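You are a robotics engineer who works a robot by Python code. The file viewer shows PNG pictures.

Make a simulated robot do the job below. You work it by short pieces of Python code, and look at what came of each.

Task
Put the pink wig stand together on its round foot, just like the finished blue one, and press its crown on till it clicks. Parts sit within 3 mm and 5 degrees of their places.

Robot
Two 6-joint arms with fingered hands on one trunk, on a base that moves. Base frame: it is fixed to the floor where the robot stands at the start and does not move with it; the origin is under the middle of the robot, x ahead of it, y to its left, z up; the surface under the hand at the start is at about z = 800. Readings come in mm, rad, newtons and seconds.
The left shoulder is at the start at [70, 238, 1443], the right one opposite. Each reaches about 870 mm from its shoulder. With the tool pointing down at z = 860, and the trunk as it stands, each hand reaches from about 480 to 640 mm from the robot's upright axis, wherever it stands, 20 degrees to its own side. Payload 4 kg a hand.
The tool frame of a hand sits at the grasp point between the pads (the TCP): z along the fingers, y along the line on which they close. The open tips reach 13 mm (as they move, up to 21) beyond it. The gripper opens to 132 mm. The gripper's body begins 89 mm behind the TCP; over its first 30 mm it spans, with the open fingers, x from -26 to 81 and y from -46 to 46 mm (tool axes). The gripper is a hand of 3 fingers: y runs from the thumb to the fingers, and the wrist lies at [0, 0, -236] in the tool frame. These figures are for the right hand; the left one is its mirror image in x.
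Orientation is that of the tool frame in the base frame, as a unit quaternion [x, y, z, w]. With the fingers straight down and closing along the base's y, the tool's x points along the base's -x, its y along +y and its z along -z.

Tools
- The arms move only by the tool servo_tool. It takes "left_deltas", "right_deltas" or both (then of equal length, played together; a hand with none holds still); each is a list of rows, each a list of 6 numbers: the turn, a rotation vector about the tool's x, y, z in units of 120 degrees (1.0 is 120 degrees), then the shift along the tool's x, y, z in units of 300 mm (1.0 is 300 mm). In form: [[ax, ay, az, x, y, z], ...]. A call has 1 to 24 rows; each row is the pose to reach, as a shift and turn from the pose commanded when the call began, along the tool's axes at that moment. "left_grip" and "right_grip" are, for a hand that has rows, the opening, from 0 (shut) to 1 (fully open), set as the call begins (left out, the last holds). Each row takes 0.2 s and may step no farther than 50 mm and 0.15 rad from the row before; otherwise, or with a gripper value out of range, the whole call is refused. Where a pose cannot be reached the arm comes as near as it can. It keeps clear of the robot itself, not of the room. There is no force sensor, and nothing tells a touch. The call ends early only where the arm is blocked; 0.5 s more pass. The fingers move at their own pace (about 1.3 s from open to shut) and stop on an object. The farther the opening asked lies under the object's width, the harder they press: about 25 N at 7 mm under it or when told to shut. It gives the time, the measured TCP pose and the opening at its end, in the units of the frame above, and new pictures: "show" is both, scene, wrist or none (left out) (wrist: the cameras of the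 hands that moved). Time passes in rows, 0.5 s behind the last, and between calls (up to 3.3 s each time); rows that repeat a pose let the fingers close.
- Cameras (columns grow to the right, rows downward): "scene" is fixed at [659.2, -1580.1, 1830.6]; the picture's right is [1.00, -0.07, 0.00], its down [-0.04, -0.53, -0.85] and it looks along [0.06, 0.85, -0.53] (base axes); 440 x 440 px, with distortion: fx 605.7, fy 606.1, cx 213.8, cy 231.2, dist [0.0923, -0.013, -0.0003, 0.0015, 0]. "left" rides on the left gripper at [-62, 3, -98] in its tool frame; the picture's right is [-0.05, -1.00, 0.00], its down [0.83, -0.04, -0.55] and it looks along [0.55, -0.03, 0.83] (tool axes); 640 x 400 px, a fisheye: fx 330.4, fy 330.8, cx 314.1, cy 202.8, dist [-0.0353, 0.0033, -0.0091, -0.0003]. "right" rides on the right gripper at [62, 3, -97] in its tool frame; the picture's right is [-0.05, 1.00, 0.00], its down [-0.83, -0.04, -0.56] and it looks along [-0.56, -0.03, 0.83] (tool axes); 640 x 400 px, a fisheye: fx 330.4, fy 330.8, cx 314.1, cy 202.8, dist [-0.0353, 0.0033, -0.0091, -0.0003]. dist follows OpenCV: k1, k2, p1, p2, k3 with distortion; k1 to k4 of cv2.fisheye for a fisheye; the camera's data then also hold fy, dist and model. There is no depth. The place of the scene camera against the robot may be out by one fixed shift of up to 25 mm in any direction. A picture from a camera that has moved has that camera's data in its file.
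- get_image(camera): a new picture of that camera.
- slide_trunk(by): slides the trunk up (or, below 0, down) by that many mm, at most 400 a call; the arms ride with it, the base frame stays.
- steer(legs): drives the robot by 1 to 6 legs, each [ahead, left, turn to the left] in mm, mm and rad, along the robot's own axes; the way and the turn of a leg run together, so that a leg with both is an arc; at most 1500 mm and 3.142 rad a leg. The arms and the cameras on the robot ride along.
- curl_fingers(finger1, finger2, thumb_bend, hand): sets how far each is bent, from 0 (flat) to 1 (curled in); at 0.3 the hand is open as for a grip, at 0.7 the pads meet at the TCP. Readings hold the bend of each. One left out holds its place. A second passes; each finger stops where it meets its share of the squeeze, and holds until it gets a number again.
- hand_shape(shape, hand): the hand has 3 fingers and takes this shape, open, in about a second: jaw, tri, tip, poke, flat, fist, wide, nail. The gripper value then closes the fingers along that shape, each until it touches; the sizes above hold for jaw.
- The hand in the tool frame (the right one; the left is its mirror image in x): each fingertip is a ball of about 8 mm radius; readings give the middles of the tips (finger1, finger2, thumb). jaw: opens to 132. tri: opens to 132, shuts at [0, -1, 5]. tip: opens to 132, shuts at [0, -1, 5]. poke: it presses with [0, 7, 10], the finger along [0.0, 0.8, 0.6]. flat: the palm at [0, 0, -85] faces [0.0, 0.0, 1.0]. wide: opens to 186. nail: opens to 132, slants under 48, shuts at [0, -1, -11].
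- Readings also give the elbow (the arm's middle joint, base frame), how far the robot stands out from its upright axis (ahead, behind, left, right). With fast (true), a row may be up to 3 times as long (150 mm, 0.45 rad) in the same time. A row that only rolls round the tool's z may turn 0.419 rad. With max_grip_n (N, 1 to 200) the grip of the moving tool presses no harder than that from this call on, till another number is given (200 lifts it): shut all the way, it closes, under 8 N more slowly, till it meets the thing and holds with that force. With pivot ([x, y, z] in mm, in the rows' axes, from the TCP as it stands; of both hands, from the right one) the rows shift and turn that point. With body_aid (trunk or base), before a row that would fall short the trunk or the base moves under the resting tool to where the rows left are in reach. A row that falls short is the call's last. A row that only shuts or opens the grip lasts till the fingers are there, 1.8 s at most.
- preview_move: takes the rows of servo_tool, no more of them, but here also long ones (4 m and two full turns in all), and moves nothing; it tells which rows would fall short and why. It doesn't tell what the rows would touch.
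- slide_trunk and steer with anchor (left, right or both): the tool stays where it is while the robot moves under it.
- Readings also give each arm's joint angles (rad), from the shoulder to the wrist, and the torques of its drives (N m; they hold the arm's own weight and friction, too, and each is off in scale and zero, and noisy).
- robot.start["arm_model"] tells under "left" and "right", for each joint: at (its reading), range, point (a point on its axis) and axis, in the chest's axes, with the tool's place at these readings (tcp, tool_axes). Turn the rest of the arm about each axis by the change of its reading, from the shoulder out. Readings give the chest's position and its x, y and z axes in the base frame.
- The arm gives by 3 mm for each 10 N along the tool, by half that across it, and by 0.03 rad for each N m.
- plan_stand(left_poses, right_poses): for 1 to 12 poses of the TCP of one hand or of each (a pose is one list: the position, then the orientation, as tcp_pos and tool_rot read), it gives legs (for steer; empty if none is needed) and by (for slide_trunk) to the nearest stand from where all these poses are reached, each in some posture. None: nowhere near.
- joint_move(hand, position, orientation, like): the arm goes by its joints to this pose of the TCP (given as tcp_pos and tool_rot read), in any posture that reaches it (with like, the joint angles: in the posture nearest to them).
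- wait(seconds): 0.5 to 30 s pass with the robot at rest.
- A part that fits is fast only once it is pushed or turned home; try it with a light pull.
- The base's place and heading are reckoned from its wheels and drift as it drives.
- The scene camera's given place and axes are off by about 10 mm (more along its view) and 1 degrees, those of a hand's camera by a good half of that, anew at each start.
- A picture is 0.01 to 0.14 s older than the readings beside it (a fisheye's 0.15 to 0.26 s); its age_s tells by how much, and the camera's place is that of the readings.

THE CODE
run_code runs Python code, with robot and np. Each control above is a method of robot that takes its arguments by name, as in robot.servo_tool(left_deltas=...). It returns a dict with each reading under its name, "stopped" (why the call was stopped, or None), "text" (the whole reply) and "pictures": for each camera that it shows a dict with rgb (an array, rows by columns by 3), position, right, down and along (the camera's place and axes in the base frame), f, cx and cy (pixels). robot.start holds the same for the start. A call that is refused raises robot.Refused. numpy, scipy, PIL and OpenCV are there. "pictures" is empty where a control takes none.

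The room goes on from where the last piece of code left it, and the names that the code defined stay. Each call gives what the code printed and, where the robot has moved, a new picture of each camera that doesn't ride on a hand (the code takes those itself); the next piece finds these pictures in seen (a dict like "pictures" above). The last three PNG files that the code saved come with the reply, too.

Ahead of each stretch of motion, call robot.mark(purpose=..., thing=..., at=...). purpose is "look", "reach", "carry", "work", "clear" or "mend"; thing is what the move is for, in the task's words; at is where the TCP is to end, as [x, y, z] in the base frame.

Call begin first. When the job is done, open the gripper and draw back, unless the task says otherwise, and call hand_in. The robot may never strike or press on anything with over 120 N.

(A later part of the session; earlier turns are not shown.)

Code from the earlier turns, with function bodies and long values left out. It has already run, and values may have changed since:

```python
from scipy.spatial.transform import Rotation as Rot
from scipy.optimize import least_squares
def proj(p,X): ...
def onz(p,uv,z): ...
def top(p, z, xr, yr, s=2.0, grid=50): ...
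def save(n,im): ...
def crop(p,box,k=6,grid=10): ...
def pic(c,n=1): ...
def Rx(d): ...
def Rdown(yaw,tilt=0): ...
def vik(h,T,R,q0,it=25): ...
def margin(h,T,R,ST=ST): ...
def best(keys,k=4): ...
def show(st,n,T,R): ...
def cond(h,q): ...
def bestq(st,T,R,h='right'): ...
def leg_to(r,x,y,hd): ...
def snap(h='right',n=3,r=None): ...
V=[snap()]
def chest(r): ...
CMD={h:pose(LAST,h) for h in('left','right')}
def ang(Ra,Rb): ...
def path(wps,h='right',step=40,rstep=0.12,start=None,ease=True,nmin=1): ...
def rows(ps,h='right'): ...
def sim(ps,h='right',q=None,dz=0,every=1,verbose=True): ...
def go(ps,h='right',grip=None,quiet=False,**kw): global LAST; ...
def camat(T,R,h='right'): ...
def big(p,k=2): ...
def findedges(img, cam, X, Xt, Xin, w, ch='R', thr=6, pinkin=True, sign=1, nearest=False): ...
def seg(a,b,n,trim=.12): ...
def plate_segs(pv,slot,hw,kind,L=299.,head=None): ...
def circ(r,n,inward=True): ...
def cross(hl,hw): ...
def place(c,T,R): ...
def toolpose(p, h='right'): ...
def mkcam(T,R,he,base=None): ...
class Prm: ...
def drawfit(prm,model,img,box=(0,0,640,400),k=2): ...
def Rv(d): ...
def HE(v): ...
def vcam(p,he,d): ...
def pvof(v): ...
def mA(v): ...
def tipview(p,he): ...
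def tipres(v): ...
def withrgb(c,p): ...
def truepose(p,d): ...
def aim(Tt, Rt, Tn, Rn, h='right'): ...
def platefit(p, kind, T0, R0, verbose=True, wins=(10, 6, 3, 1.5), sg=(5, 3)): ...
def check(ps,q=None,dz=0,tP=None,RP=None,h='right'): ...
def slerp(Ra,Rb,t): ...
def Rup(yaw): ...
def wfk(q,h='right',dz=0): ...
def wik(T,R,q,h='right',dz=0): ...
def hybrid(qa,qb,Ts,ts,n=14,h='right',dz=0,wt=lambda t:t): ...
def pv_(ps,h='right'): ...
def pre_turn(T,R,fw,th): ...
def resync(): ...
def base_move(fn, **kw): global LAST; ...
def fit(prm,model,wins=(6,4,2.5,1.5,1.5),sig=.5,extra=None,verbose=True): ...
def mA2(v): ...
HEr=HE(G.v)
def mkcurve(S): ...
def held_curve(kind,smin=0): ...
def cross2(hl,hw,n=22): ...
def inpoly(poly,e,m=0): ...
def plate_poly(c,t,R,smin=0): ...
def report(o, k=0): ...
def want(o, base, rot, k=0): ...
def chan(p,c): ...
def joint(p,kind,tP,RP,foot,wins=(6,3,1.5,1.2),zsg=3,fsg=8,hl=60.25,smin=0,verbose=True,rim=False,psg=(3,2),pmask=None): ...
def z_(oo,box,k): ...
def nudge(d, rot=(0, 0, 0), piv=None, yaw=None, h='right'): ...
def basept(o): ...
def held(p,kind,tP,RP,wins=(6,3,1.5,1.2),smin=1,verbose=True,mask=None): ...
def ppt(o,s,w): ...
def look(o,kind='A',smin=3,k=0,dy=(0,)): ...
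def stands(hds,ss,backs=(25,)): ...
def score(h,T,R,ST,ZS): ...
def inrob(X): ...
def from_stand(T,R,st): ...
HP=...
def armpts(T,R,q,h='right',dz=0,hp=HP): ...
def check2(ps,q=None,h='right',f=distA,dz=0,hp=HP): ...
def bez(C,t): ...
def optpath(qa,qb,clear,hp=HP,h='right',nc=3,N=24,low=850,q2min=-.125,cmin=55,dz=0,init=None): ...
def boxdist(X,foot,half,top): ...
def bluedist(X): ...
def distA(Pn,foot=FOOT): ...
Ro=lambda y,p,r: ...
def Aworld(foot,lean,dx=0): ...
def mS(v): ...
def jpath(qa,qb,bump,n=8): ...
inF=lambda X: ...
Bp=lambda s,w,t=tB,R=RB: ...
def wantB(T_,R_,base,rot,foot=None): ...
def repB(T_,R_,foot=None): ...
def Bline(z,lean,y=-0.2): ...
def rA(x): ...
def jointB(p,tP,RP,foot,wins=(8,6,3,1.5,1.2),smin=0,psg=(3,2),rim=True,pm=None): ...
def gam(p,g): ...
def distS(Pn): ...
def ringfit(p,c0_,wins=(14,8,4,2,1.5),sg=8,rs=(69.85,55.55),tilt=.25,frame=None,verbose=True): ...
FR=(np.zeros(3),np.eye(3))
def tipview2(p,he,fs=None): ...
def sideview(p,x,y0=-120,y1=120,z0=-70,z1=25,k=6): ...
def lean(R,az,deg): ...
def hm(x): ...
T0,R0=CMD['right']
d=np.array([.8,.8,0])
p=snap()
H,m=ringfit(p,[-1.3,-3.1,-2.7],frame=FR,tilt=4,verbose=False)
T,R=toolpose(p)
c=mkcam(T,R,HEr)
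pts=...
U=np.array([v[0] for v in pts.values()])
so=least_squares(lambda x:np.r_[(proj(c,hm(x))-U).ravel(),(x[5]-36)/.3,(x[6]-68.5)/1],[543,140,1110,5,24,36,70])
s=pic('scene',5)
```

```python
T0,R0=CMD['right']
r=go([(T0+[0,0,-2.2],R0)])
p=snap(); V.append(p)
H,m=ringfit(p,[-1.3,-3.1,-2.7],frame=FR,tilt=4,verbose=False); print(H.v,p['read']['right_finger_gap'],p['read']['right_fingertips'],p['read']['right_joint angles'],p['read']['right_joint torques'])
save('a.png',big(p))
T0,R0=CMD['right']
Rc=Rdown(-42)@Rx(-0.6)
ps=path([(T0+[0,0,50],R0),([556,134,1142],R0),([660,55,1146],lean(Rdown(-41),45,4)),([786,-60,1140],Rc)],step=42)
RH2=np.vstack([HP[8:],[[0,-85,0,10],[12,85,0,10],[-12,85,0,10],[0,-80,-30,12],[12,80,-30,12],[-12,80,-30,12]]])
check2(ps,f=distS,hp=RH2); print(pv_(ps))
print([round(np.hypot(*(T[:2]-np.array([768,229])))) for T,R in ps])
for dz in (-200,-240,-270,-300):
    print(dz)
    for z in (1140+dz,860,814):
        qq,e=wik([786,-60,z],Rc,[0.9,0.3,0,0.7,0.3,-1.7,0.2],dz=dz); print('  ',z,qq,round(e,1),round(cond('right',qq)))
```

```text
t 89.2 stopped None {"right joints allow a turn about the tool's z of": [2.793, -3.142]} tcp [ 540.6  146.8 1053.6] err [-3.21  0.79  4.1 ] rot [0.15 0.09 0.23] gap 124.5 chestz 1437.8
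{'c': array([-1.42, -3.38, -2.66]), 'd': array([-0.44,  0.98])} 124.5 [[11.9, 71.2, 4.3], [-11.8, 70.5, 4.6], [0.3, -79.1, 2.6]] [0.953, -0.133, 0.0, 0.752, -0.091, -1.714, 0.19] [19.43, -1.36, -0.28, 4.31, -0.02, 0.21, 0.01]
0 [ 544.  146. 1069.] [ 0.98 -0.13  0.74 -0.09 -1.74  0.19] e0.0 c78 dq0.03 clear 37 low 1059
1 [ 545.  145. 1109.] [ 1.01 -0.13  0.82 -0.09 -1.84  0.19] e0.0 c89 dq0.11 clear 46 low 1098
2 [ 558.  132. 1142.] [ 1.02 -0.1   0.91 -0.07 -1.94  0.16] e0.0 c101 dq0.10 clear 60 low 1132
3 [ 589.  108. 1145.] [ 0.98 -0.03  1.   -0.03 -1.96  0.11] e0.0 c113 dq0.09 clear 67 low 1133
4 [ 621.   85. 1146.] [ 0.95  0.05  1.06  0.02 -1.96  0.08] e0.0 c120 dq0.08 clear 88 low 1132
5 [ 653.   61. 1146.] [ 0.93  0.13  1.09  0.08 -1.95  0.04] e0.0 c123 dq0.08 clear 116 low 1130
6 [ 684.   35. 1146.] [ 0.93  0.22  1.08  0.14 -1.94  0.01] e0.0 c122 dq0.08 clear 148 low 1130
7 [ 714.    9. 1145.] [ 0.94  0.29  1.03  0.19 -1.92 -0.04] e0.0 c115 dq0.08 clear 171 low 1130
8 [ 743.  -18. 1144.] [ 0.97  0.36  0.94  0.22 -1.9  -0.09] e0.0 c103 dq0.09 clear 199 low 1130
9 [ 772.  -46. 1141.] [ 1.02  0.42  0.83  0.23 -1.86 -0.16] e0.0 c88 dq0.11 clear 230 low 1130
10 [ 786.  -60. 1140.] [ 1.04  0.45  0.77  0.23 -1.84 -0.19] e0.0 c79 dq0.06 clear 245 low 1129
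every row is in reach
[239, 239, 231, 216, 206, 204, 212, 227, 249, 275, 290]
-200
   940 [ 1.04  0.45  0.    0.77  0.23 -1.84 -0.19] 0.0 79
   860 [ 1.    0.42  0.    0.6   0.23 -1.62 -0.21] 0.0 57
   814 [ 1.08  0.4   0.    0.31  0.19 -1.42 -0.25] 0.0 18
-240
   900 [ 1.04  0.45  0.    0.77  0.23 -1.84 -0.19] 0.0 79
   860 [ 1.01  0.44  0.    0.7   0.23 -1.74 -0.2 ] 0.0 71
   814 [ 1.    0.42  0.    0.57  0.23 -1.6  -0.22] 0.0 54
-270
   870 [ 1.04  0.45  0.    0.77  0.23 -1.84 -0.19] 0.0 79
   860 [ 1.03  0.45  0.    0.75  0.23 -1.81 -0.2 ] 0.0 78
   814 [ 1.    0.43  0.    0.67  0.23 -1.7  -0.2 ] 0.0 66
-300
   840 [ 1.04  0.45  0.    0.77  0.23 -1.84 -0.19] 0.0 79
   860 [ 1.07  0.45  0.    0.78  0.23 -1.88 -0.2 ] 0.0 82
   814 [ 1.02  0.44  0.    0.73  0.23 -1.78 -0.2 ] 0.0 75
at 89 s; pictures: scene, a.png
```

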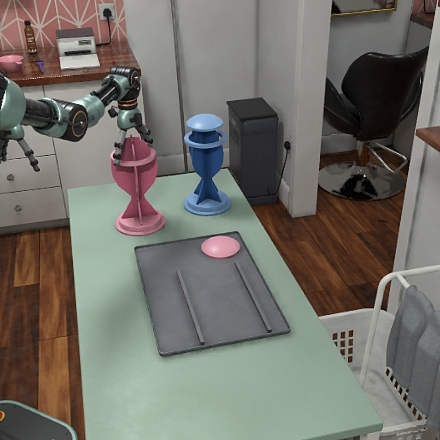

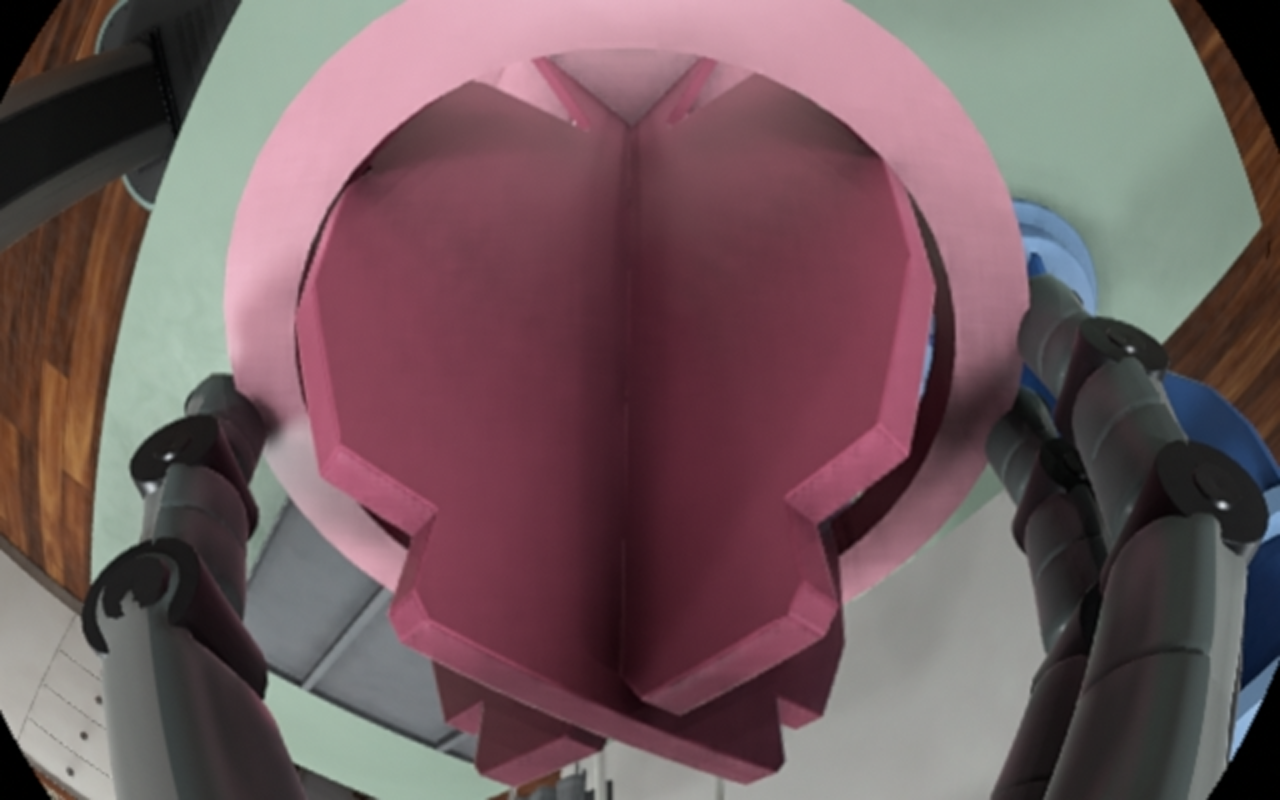

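```python
T0,R0=CMD['right']
robot.mark(purpose='clear',thing='pink ring',at=[552,138,1140])
ps=[(T0,R0)]*3+path([(T0+[0,0,45],R0),([552,138,1140],R0)],step=32)
print(pv_(ps))
r=go(ps,grip=0.84)
p=snap(); V.append(p); save('a.png',big(p))
s=pic('scene',5); save('c.png',crop(s,(95,100,245,250),k=7,grid=0))
T,R=toolpose(p); c=withrgb(mkcam(T,R,HEr),p) if False else None
```

```text
every row is in reach
t 92.1 stopped None {"right joints allow a turn about the tool's z of": [2.793, -3.142]} tcp [ 550.8  136.8 1142.6] err [-1.2 -1.2  2.6] rot [0.37 0.01 0.27] gap 155.7 chestz 1437.8
at 92 s; pictures: scene, a.png, c.png
```

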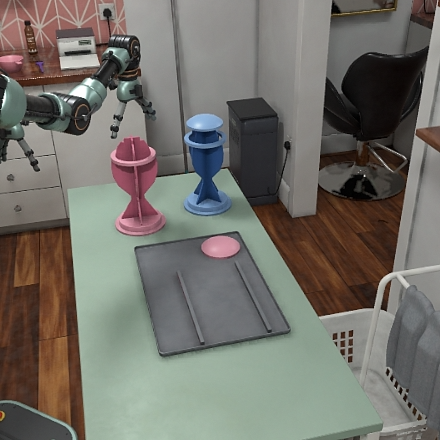

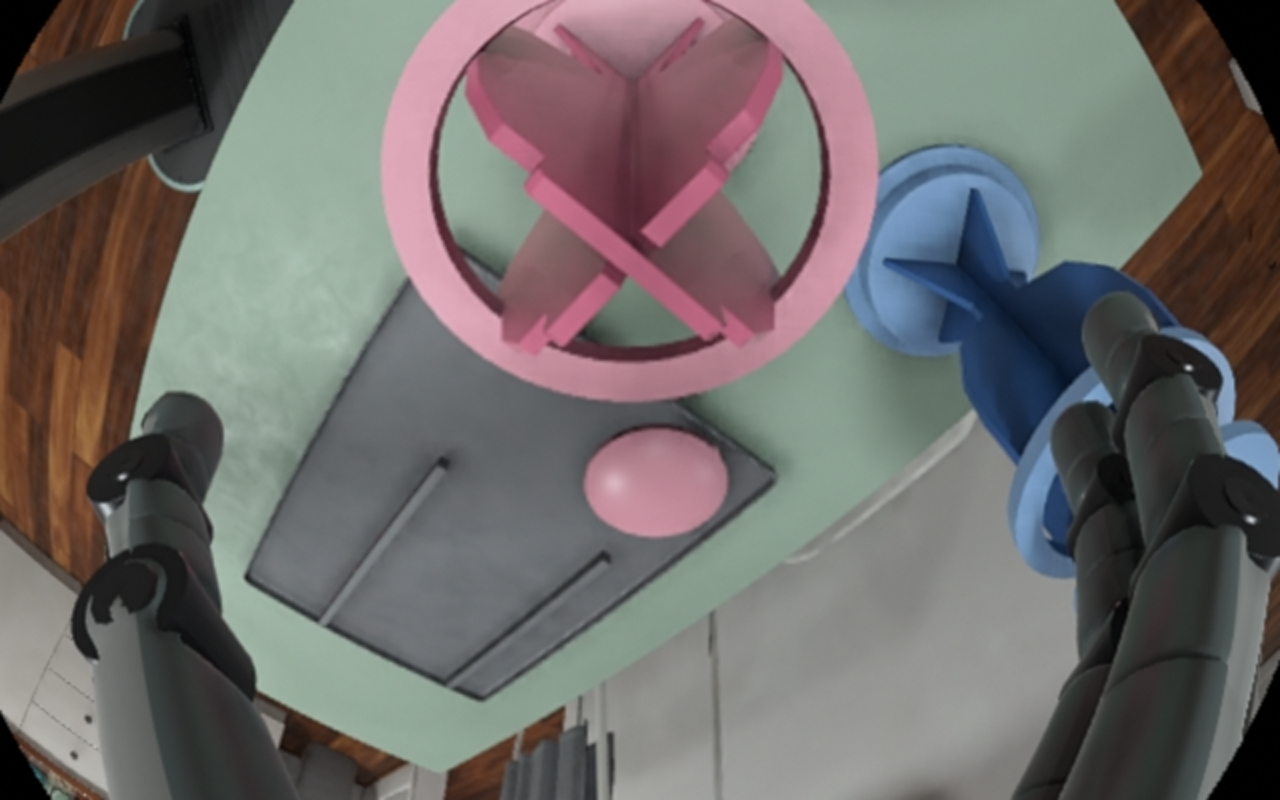

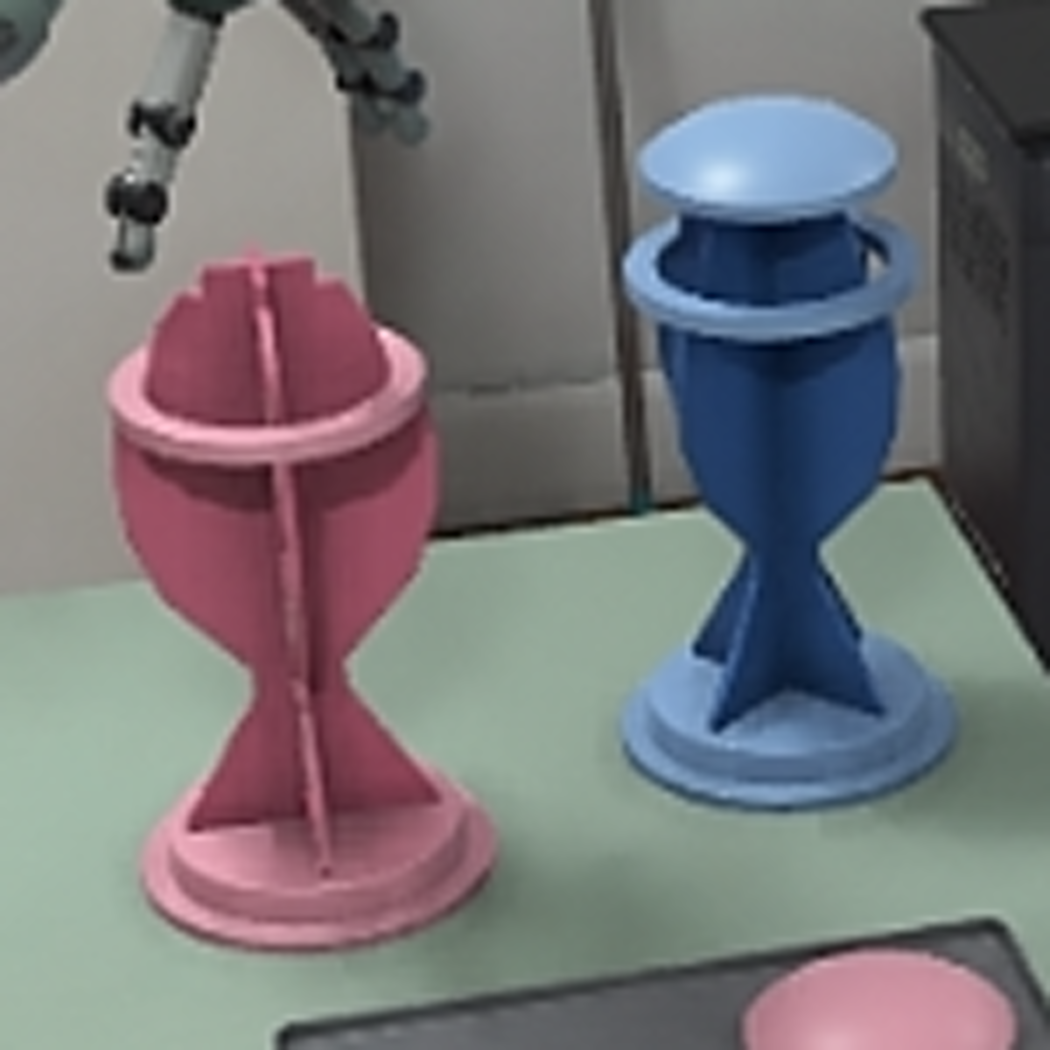

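```python
p=V[-1]; T,R=toolpose(p); c=withrgb(mkcam(T,R,HEr),p)
H,m=ringfit(p,[541,144.5,1056],tilt=3); RINGS=H.v['c'].copy()
save('a.png',crop(p,(225,40,410,190),k=7))
save('b.png',top(c,814,(680,900),(-180,50),s=5,grid=20))
```

```text
edges 184 rms 0.13017027817987256
  c [ 540.52  142.66 1057.85] +- [0.05 0.05 0.06]
  d [-0.2   0.02] +- [0.12 0.12]
at 92 s; pictures: a.png, b.png
```

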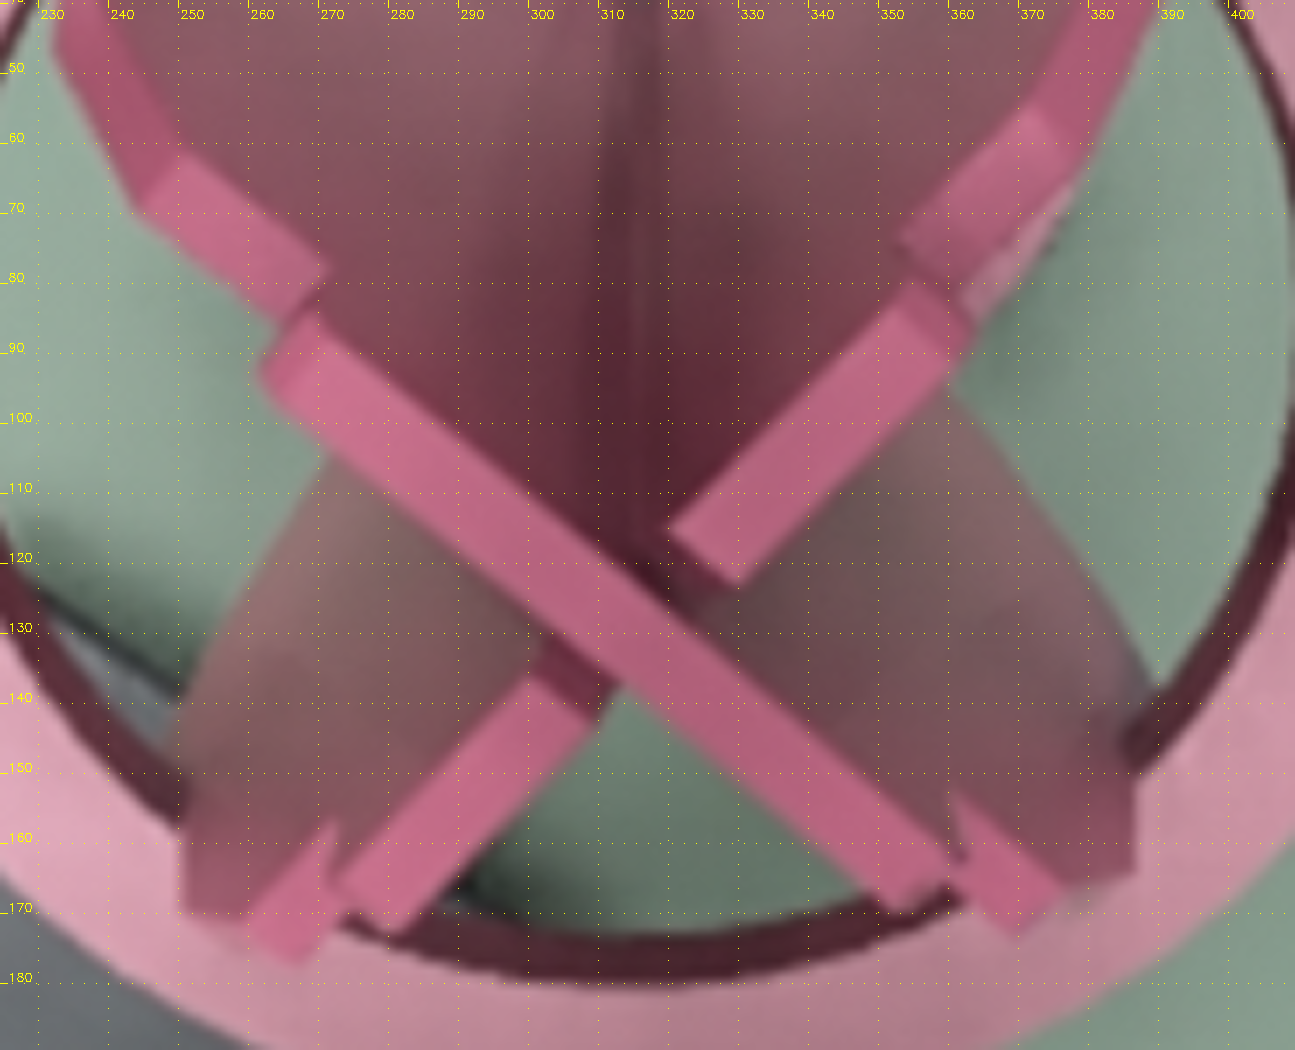

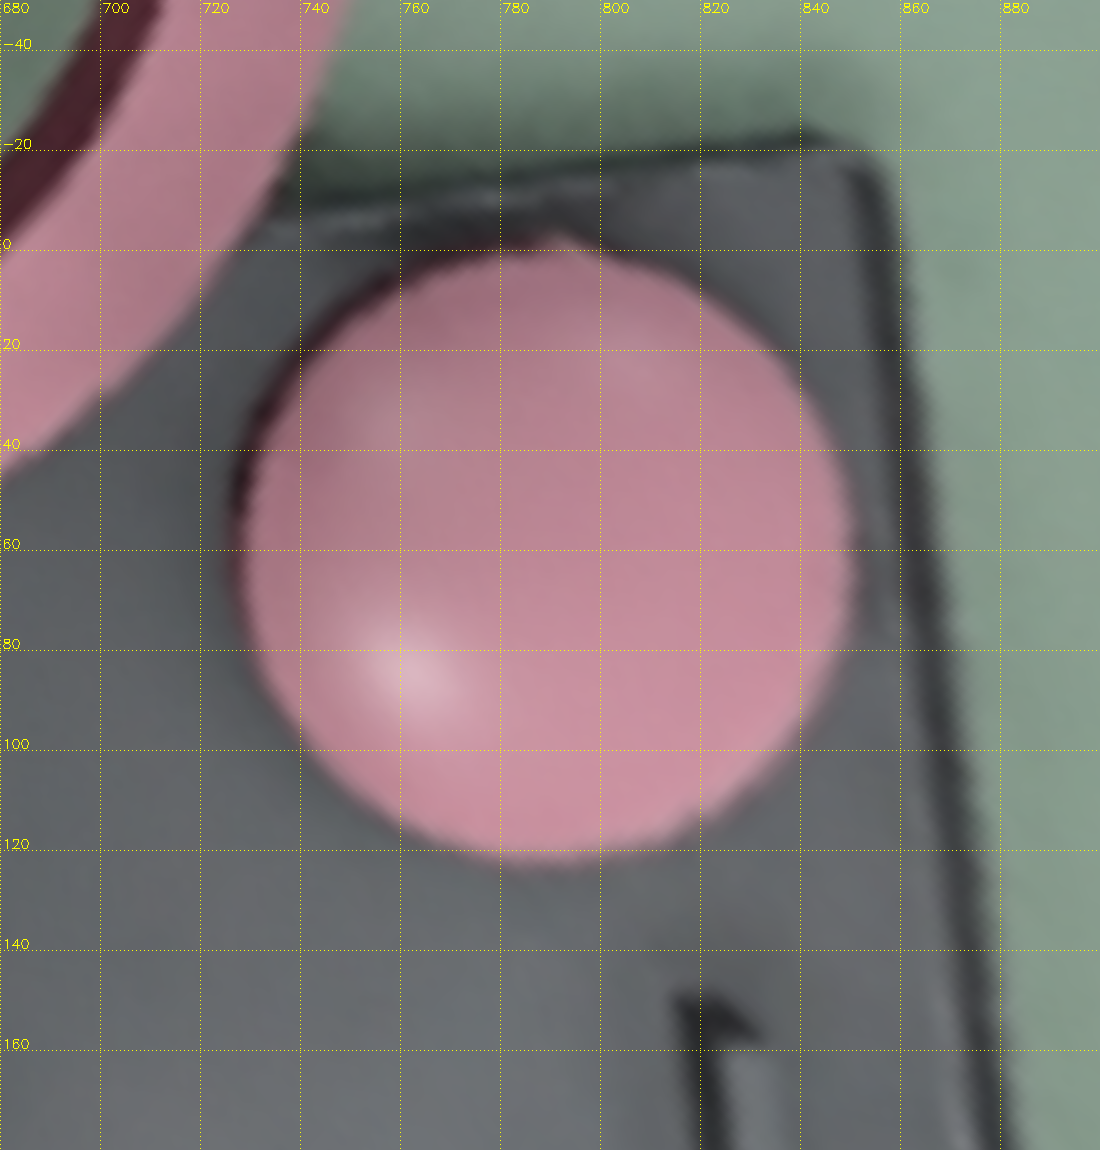

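```python
pts={'Btop-':[(267.3,91.2)],'Btop+':[(357,166.5)],'Atop-':[(356.5,87.8)],'Atop+':[(276.8,169.3)],
'Bst-':[(247.3,65.2)],'Bst+':[(373.2,170)],'Ast-':[(375.7,58.8)],'Ast+':[(263,175)]}
U=np.array([v[0] for v in pts.values()])
so=least_squares(lambda x:np.r_[(proj(c,hm(x))-U).ravel(),(x[5]-36)/.3,(x[6]-68.5)/1],[543,140,1110,5,24,36,70]); print(so.x,so.fun, 'ring',RINGS)
HEAD2=so.x.copy(); PHEAD=V[-1]
Rc=Rdown(-41)@Rx(-0.6)
ps=path([([660,55,1144],lean(Rdown(-41),45,4)),([786,-62,1136],Rc)],step=46)
check2(ps,f=distS,hp=RH2); t_=pv_(ps); print(t_)
if t_.startswith('every'):
    robot.mark(purpose='reach',thing='pink crown',at=[786,-61,815])
    r=go(ps,grip=0.70)
    print(r['right_elbow'],r['left_tcp_pos'],r['left_elbow'],r['right_joint angles'])
    if r['stopped'] is None:
        base_move(robot.slide_trunk,by=-258)
        p=snap(); V.append(p); save('a.png',big(p)); print(p['read']['right_fingertips'],p['read']['right_finger_gap'])
```

```text
[ 541.04  142.95 1112.71    5.02   23.41   35.97   68.5 ] [ 0.15  0.48 -0.03 -0.83  0.5  -0.64 -0.3  -0.14  0.22  0.5   0.22  0.39 -0.09  0.21 -0.74  0.14 -0.1   0.  ] ring [ 540.52  142.66 1057.85]
0 [ 570.  125. 1141.] [ 1.   -0.08  0.94 -0.06 -1.94  0.14] e0.0 c105 dq0.04 clear 58 low 1131
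1 [ 605.   99. 1143.] [ 0.96  0.01  1.03 -0.01 -1.95  0.1 ] e0.0 c116 dq0.08 clear 73 low 1130
2 [ 640.   72. 1144.] [ 0.93  0.1   1.08  0.05 -1.95  0.06] e0.0 c122 dq0.09 clear 102 low 1129
3 [ 674.   43. 1144.] [ 0.92  0.19  1.08  0.12 -1.94  0.02] e0.0 c123 dq0.09 clear 138 low 1128
4 [ 707.   14. 1143.] [ 0.93  0.27  1.04  0.18 -1.93 -0.03] e0.0 c117 dq0.09 clear 164 low 1128
5 [ 739.  -16. 1141.] [ 0.96  0.35  0.96  0.22 -1.9  -0.09] e0.0 c105 dq0.08 clear 194 low 1127
6 [ 771.  -46. 1138.] [ 1.    0.42  0.84  0.24 -1.86 -0.17] e0.0 c90 dq0.12 clear 228 low 1126
7 [ 786.  -62. 1136.] [ 1.03  0.45  0.77  0.24 -1.83 -0.21] e0.0 c80 dq0.07 clear 245 low 1125
every row is in reach
t 94.9 stopped None {"right joints allow a turn about the tool's z of": [3.142, -2.793]} tcp [ 785.5  -62.3 1141.4] err [-0.5 -0.3  5.4] rot [ 0.07 -0.17  0.03] gap 130.1 chestz 1438.8
[530.3, -246.6, 1310.2] [168.0, 238.3, 1004.9] [-8.5, -14.3, 1156.2] [1.012, 0.456, 0.0, 0.831, 0.248, -1.864, -0.199]
t 98.7 None {} [30.0, -305.1, 0.97] [33.5, -305.2, 1183.7] tcp [785.0, -61.9, 884.5] cmd [785.1 -61.8 880.9]
[[11.7, 72.4, 5.0], [-11.6, 73.5, 4.8], [-0.2, -74.6, 4.4]] 130.1
at 99 s; pictures: scene, a.png
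```

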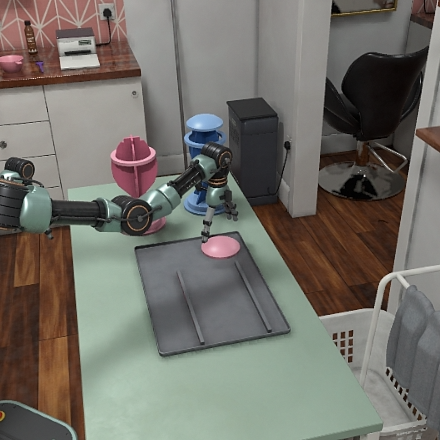

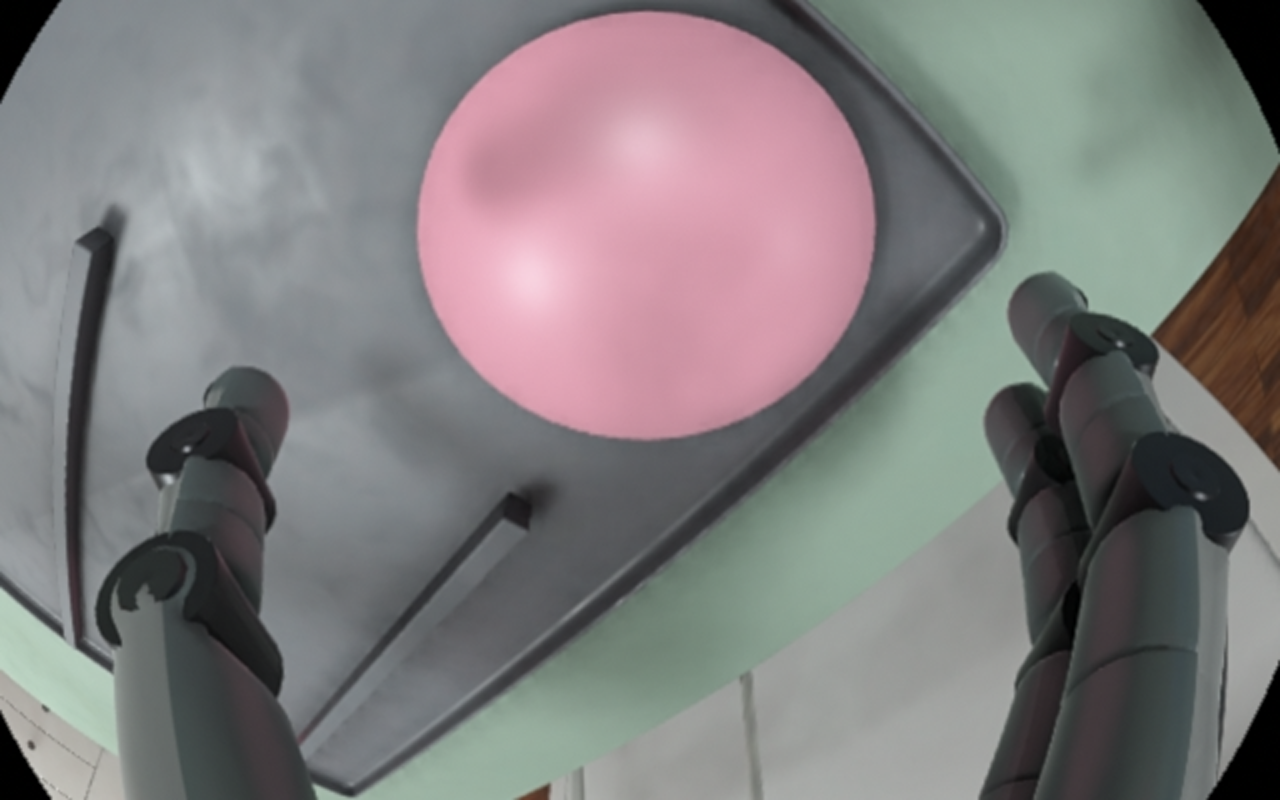

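```python
p=V[-1]; PCR=p; T,R=toolpose(p); c=withrgb(mkcam(T,R,HEr),p); print(T,np.degrees(Rot.from_matrix(R@Rc.T).as_rotvec()))
for z in (812,816,820):
    G=Prm(); G.add('c',[787,-60],8); G.add('r',[59.5],4)
    m=lambda v:[(p,c,place(circ(v['r'][0],140),np.r_[v['c'],z],np.eye(3)),dict(b=.2))]
    fit(G,m,wins=(14,8,4,2,1.5),sig=.3,verbose=False); print(z,G.v,G.rms,G.n)
im=top(c,814,(690,880),(-160,40),s=6,grid=20)
save('a.png',im)
for i in range(-14,0): print(i,V[i]['read']['t'],V[i]['read']['right_tcp_pos'])
```

```text
[785.08 -61.87 884.8 ] [ 0.11 -0.17  0.01]
812 {'c': array([788.55, -60.31]), 'r': array([61.41])} 0.10016286722972424 140
816 {'c': array([787.4 , -59.42]), 'r': array([59.89])} 0.1001627426773223 140
820 {'c': array([786.25, -58.52]), 'r': array([58.37])} 0.1001626514918603 140
-14 70.7 [614.1, -92.6, 819.1]
-13 72.1 [617.6, -93.3, 841.0]
-12 77.8 [604.7, -116.1, 815.3]
-11 77.8 [604.7, -116.1, 815.3]
-10 79.3 [605.4, -114.4, 816.1]
-9 80.6 [605.7, -114.3, 825.0]
-8 80.6 [605.7, -114.3, 825.0]
-7 82.3 [605.4, -115.7, 915.8]
-6 86.3 [545.4, 143.4, 1145.0]
-5 87.7 [540.5, 147.2, 1076.0]
-4 88.8 [542.3, 147.1, 1054.2]
-3 89.2 [540.6, 146.8, 1053.6]
-2 92.1 [550.8, 136.8, 1142.6]
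-1 98.7 [785.0, -61.9, 884.5]
at 99 s; pictures: a.png
```

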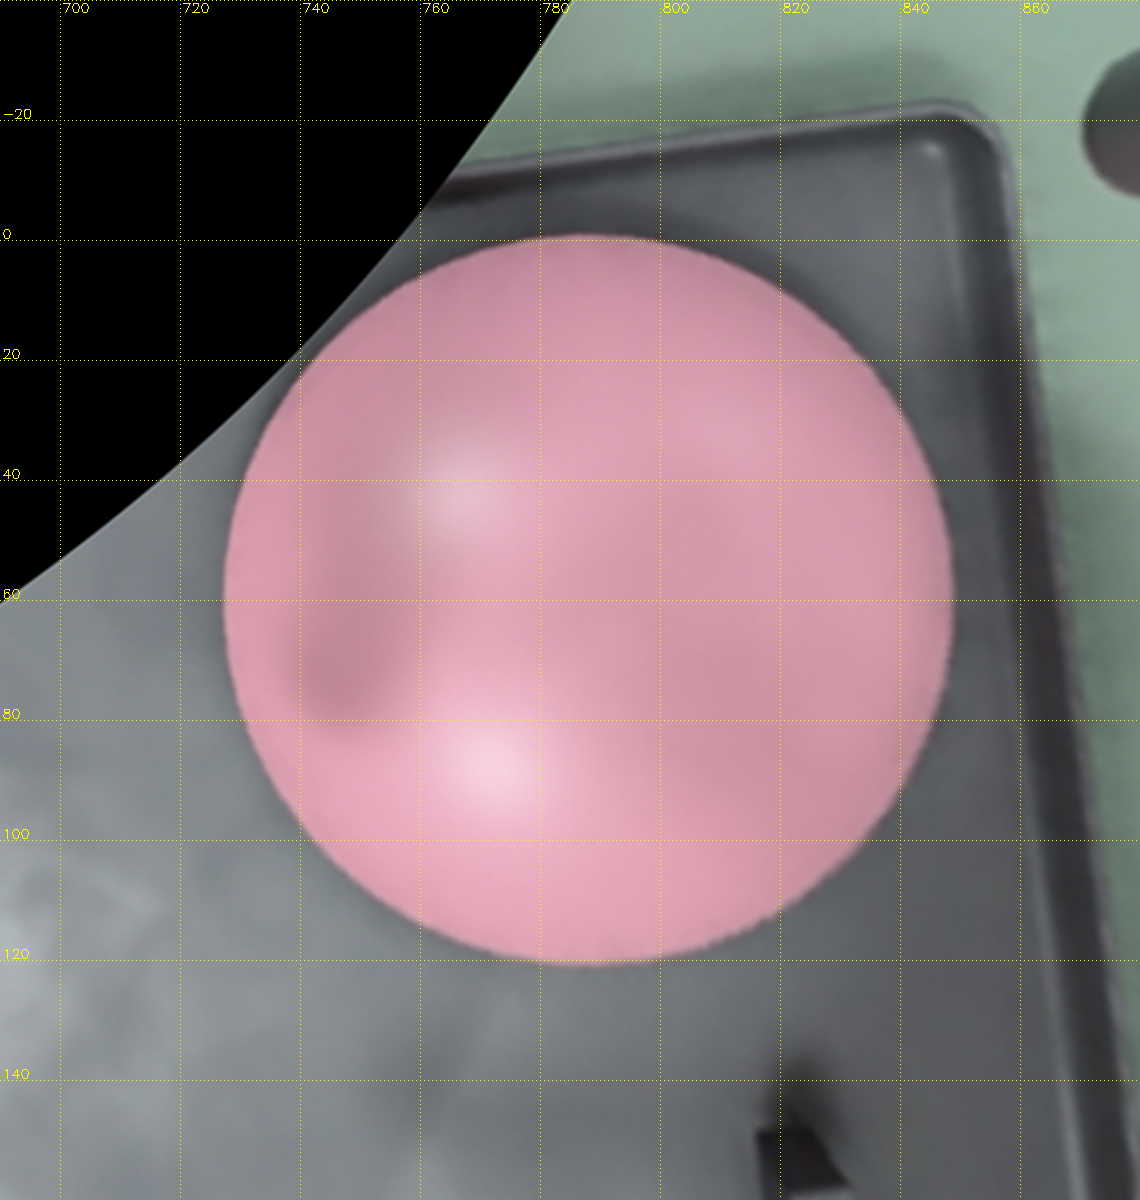

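```python
Rc=Rdown(-39.5)@Rx(-0.4)
Tg=np.array([787.4,-59.4,821])-1.5*Rc[:,1]*[1,1,0]
Tc,Rc2=aim(Tg,Rc,T,R); Tc=Tc+[.7,0,.5]; print(Tg,Tc)
ps=path([(Tc+[0,0,25],Rc2),(Tc,Rc2)],step=20); print(pv_(ps),len(ps))
robot.mark(purpose='reach',thing='pink crown',at=[786,-60,817])
r=go(ps); print(r['right_joint torques'])
p=snap(); V.append(p); T,R=toolpose(p); c=withrgb(mkcam(T,R,HEr),p); T1,R1=toolpose(PCR); c1=withrgb(mkcam(T1,R1,HEr),PCR)
G=Prm(); G.add('c',[787.4,-59.4,816],[8,8,5]); G.add('r',[59.9],3); G.add('dT',[0,0,0],[1.2,1.2,.8])
m=lambda v:[(p,c,place(circ(v['r'][0],140),v['c'],np.eye(3)),dict(b=.2)),(PCR,c1,place(circ(v['r'][0],140),v['c']+v['dT'],np.eye(3)),dict(b=.2))]
fit(G,m,wins=(14,8,4,2,1.5),sig=.3); print(R.T@(G.v['c']-T),T)
save('a.png',drawfit(G,m,p))
```

```text
[786.45 -60.56 821.  ] [787.16 -60.49 817.6 ]
every row is in reach 5
t 100.0 stopped None {"right joints allow a turn about the tool's z of": [3.142, -2.618]} tcp [788.1 -60.1 820.6] err [0.94 0.39 3.  ] rot [ 0.09 -0.14  0.14] gap 130.1 chestz 1183.6
[19.4, 4.49, -0.22, 4.9, -0.03, 0.02, 0.03]
edges 276 rms 0.159635043223983
  c [791.23 -60.53 808.52] +- [0.55 0.45 1.19]
  r [62.53] +- [0.74]
  dT [-1.83 -0.45  0.51] +- [0.03 0.03 0.75]
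[-3.05  1.19 11.87] [788.08 -59.58 820.38]
at 100 s; pictures: scene, a.png
```

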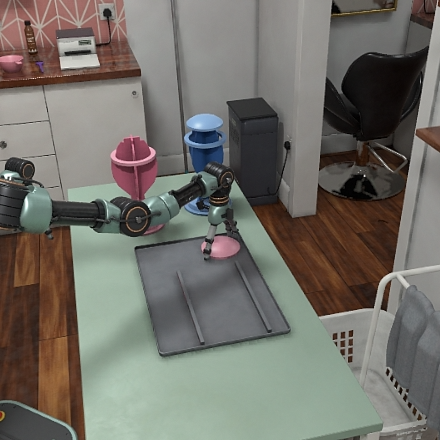

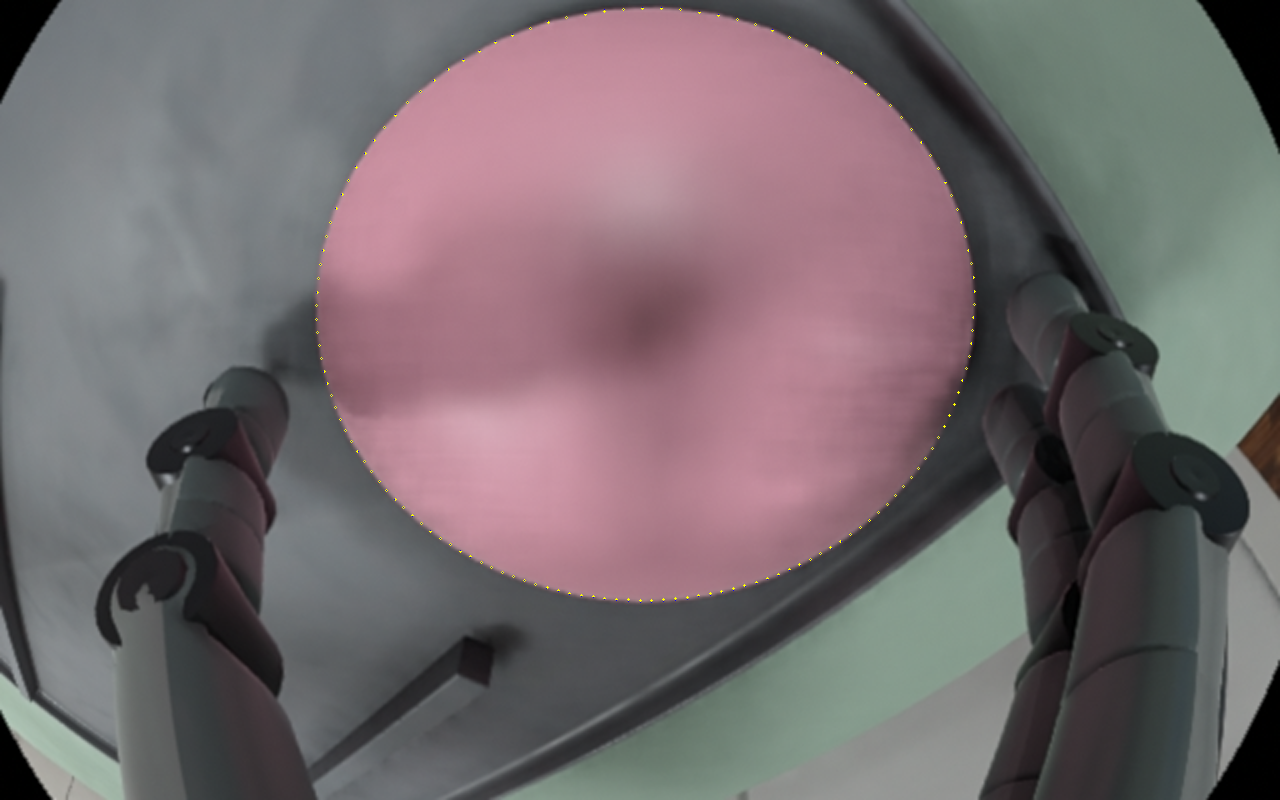

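```python
p=snap(); V.append(p); T,R=toolpose(p); c=withrgb(mkcam(T,R,HEr),p); print(p['read']['t'],T,p['read']['right_joint torques'])
G=Prm(); G.add('c',[787.4,-59.4,816],[8,8,5]); G.add('r',[59.9],3); G.add('dT',[0,0,0],[1.2,1.2,.8])
m=lambda v:[(p,c,place(circ(v['r'][0],140),v['c'],np.eye(3)),dict(b=.2)),(PCR,c1,place(circ(v['r'][0],140),v['c']+v['dT'],np.eye(3)),dict(b=.2))]
fit(G,m,wins=(14,8,4,2,1.5),sig=.3); print(R.T@(G.v['c']-T),T)
save('a.png',drawfit(G,m,p))
print(np.abs(V[-1]['rgb'].astype(float)-V[-2]['rgb']).mean())
save('b.png',crop(gam(V[-9],.7),(380,195,530,330),k=7)); save('c.png',crop(gam(V[-11],.7),(405,285,560,400),k=7))
```

```text
100.0 [788.08 -59.58 820.38] [19.4, 4.49, -0.22, 4.9, -0.03, 0.02, 0.03]
edges 276 rms 0.15848054399081832
  c [791.23 -60.53 808.53] +- [0.55 0.45 1.19]
  r [62.53] +- [0.74]
  dT [-1.83 -0.45  0.51] +- [0.03 0.03 0.75]
[-3.05  1.19 11.86] [788.08 -59.58 820.38]
3.9852825520833335
at 100 s; pictures: a.png, b.png, c.png
```

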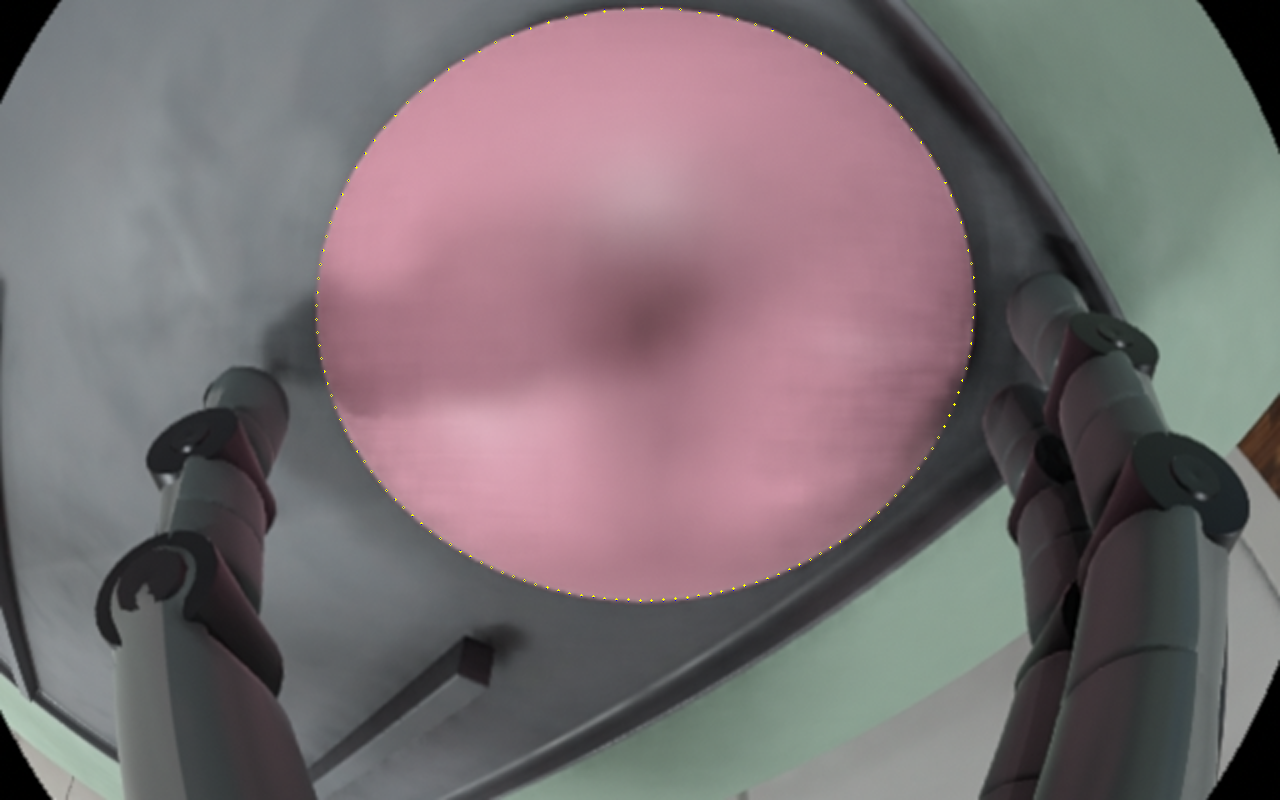

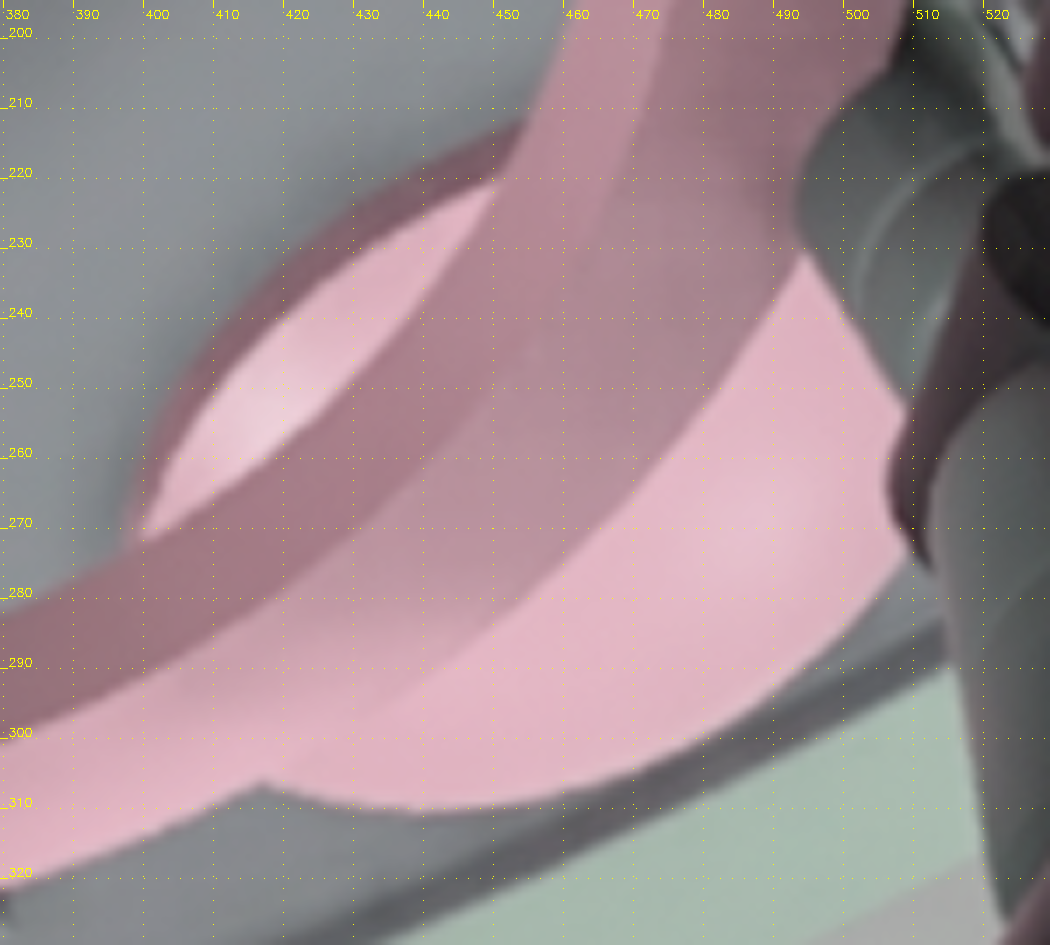

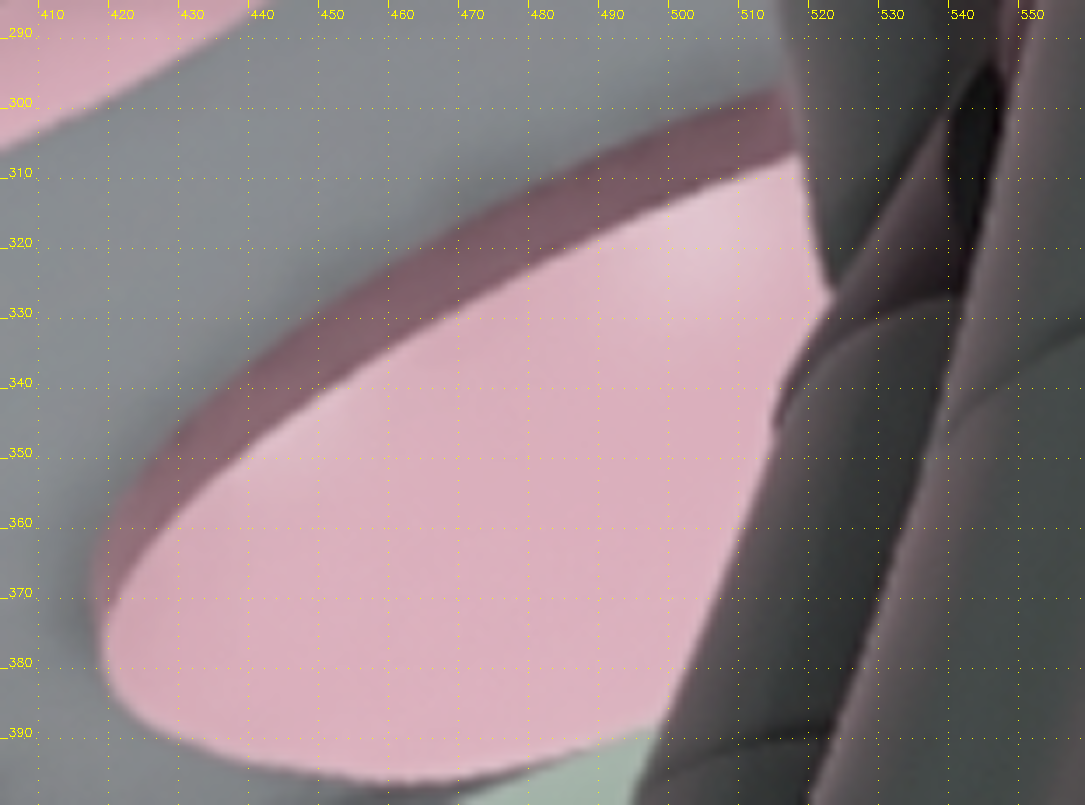

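```python
for i in range(-16,0): print(i,V[i]['read']['t'],V[i]['read']['right_tcp_pos'])
def camof(p): return withrgb(mkcam(*toolpose(p),HEr),p)
PR1=[v for v in V if v['read']['t']==82.3][-1]; PR0=[v for v in V if v['read']['t']==80.6][-1]; PN=V[-1]
save('a.png',np.hstack([crop(gam(PCR,.6),(235,225,295,285),k=10),crop(gam(PN,.6),(210,295,270,355),k=10)]))
save('b.png',crop(gam(PHEAD,.7),(280,195,400,300),k=9))
```

```text
-16 70.7 [614.1, -92.6, 819.1]
-15 72.1 [617.6, -93.3, 841.0]
-14 77.8 [604.7, -116.1, 815.3]
-13 77.8 [604.7, -116.1, 815.3]
-12 79.3 [605.4, -114.4, 816.1]
-11 80.6 [605.7, -114.3, 825.0]
-10 80.6 [605.7, -114.3, 825.0]
-9 82.3 [605.4, -115.7, 915.8]
-8 86.3 [545.4, 143.4, 1145.0]
-7 87.7 [540.5, 147.2, 1076.0]
-6 88.8 [542.3, 147.1, 1054.2]
-5 89.2 [540.6, 146.8, 1053.6]
-4 92.1 [550.8, 136.8, 1142.6]
-3 98.7 [785.0, -61.9, 884.5]
-2 100.0 [788.1, -60.1, 820.6]
-1 100.0 [788.1, -60.1, 820.6]
at 100 s; pictures: a.png, b.png
```

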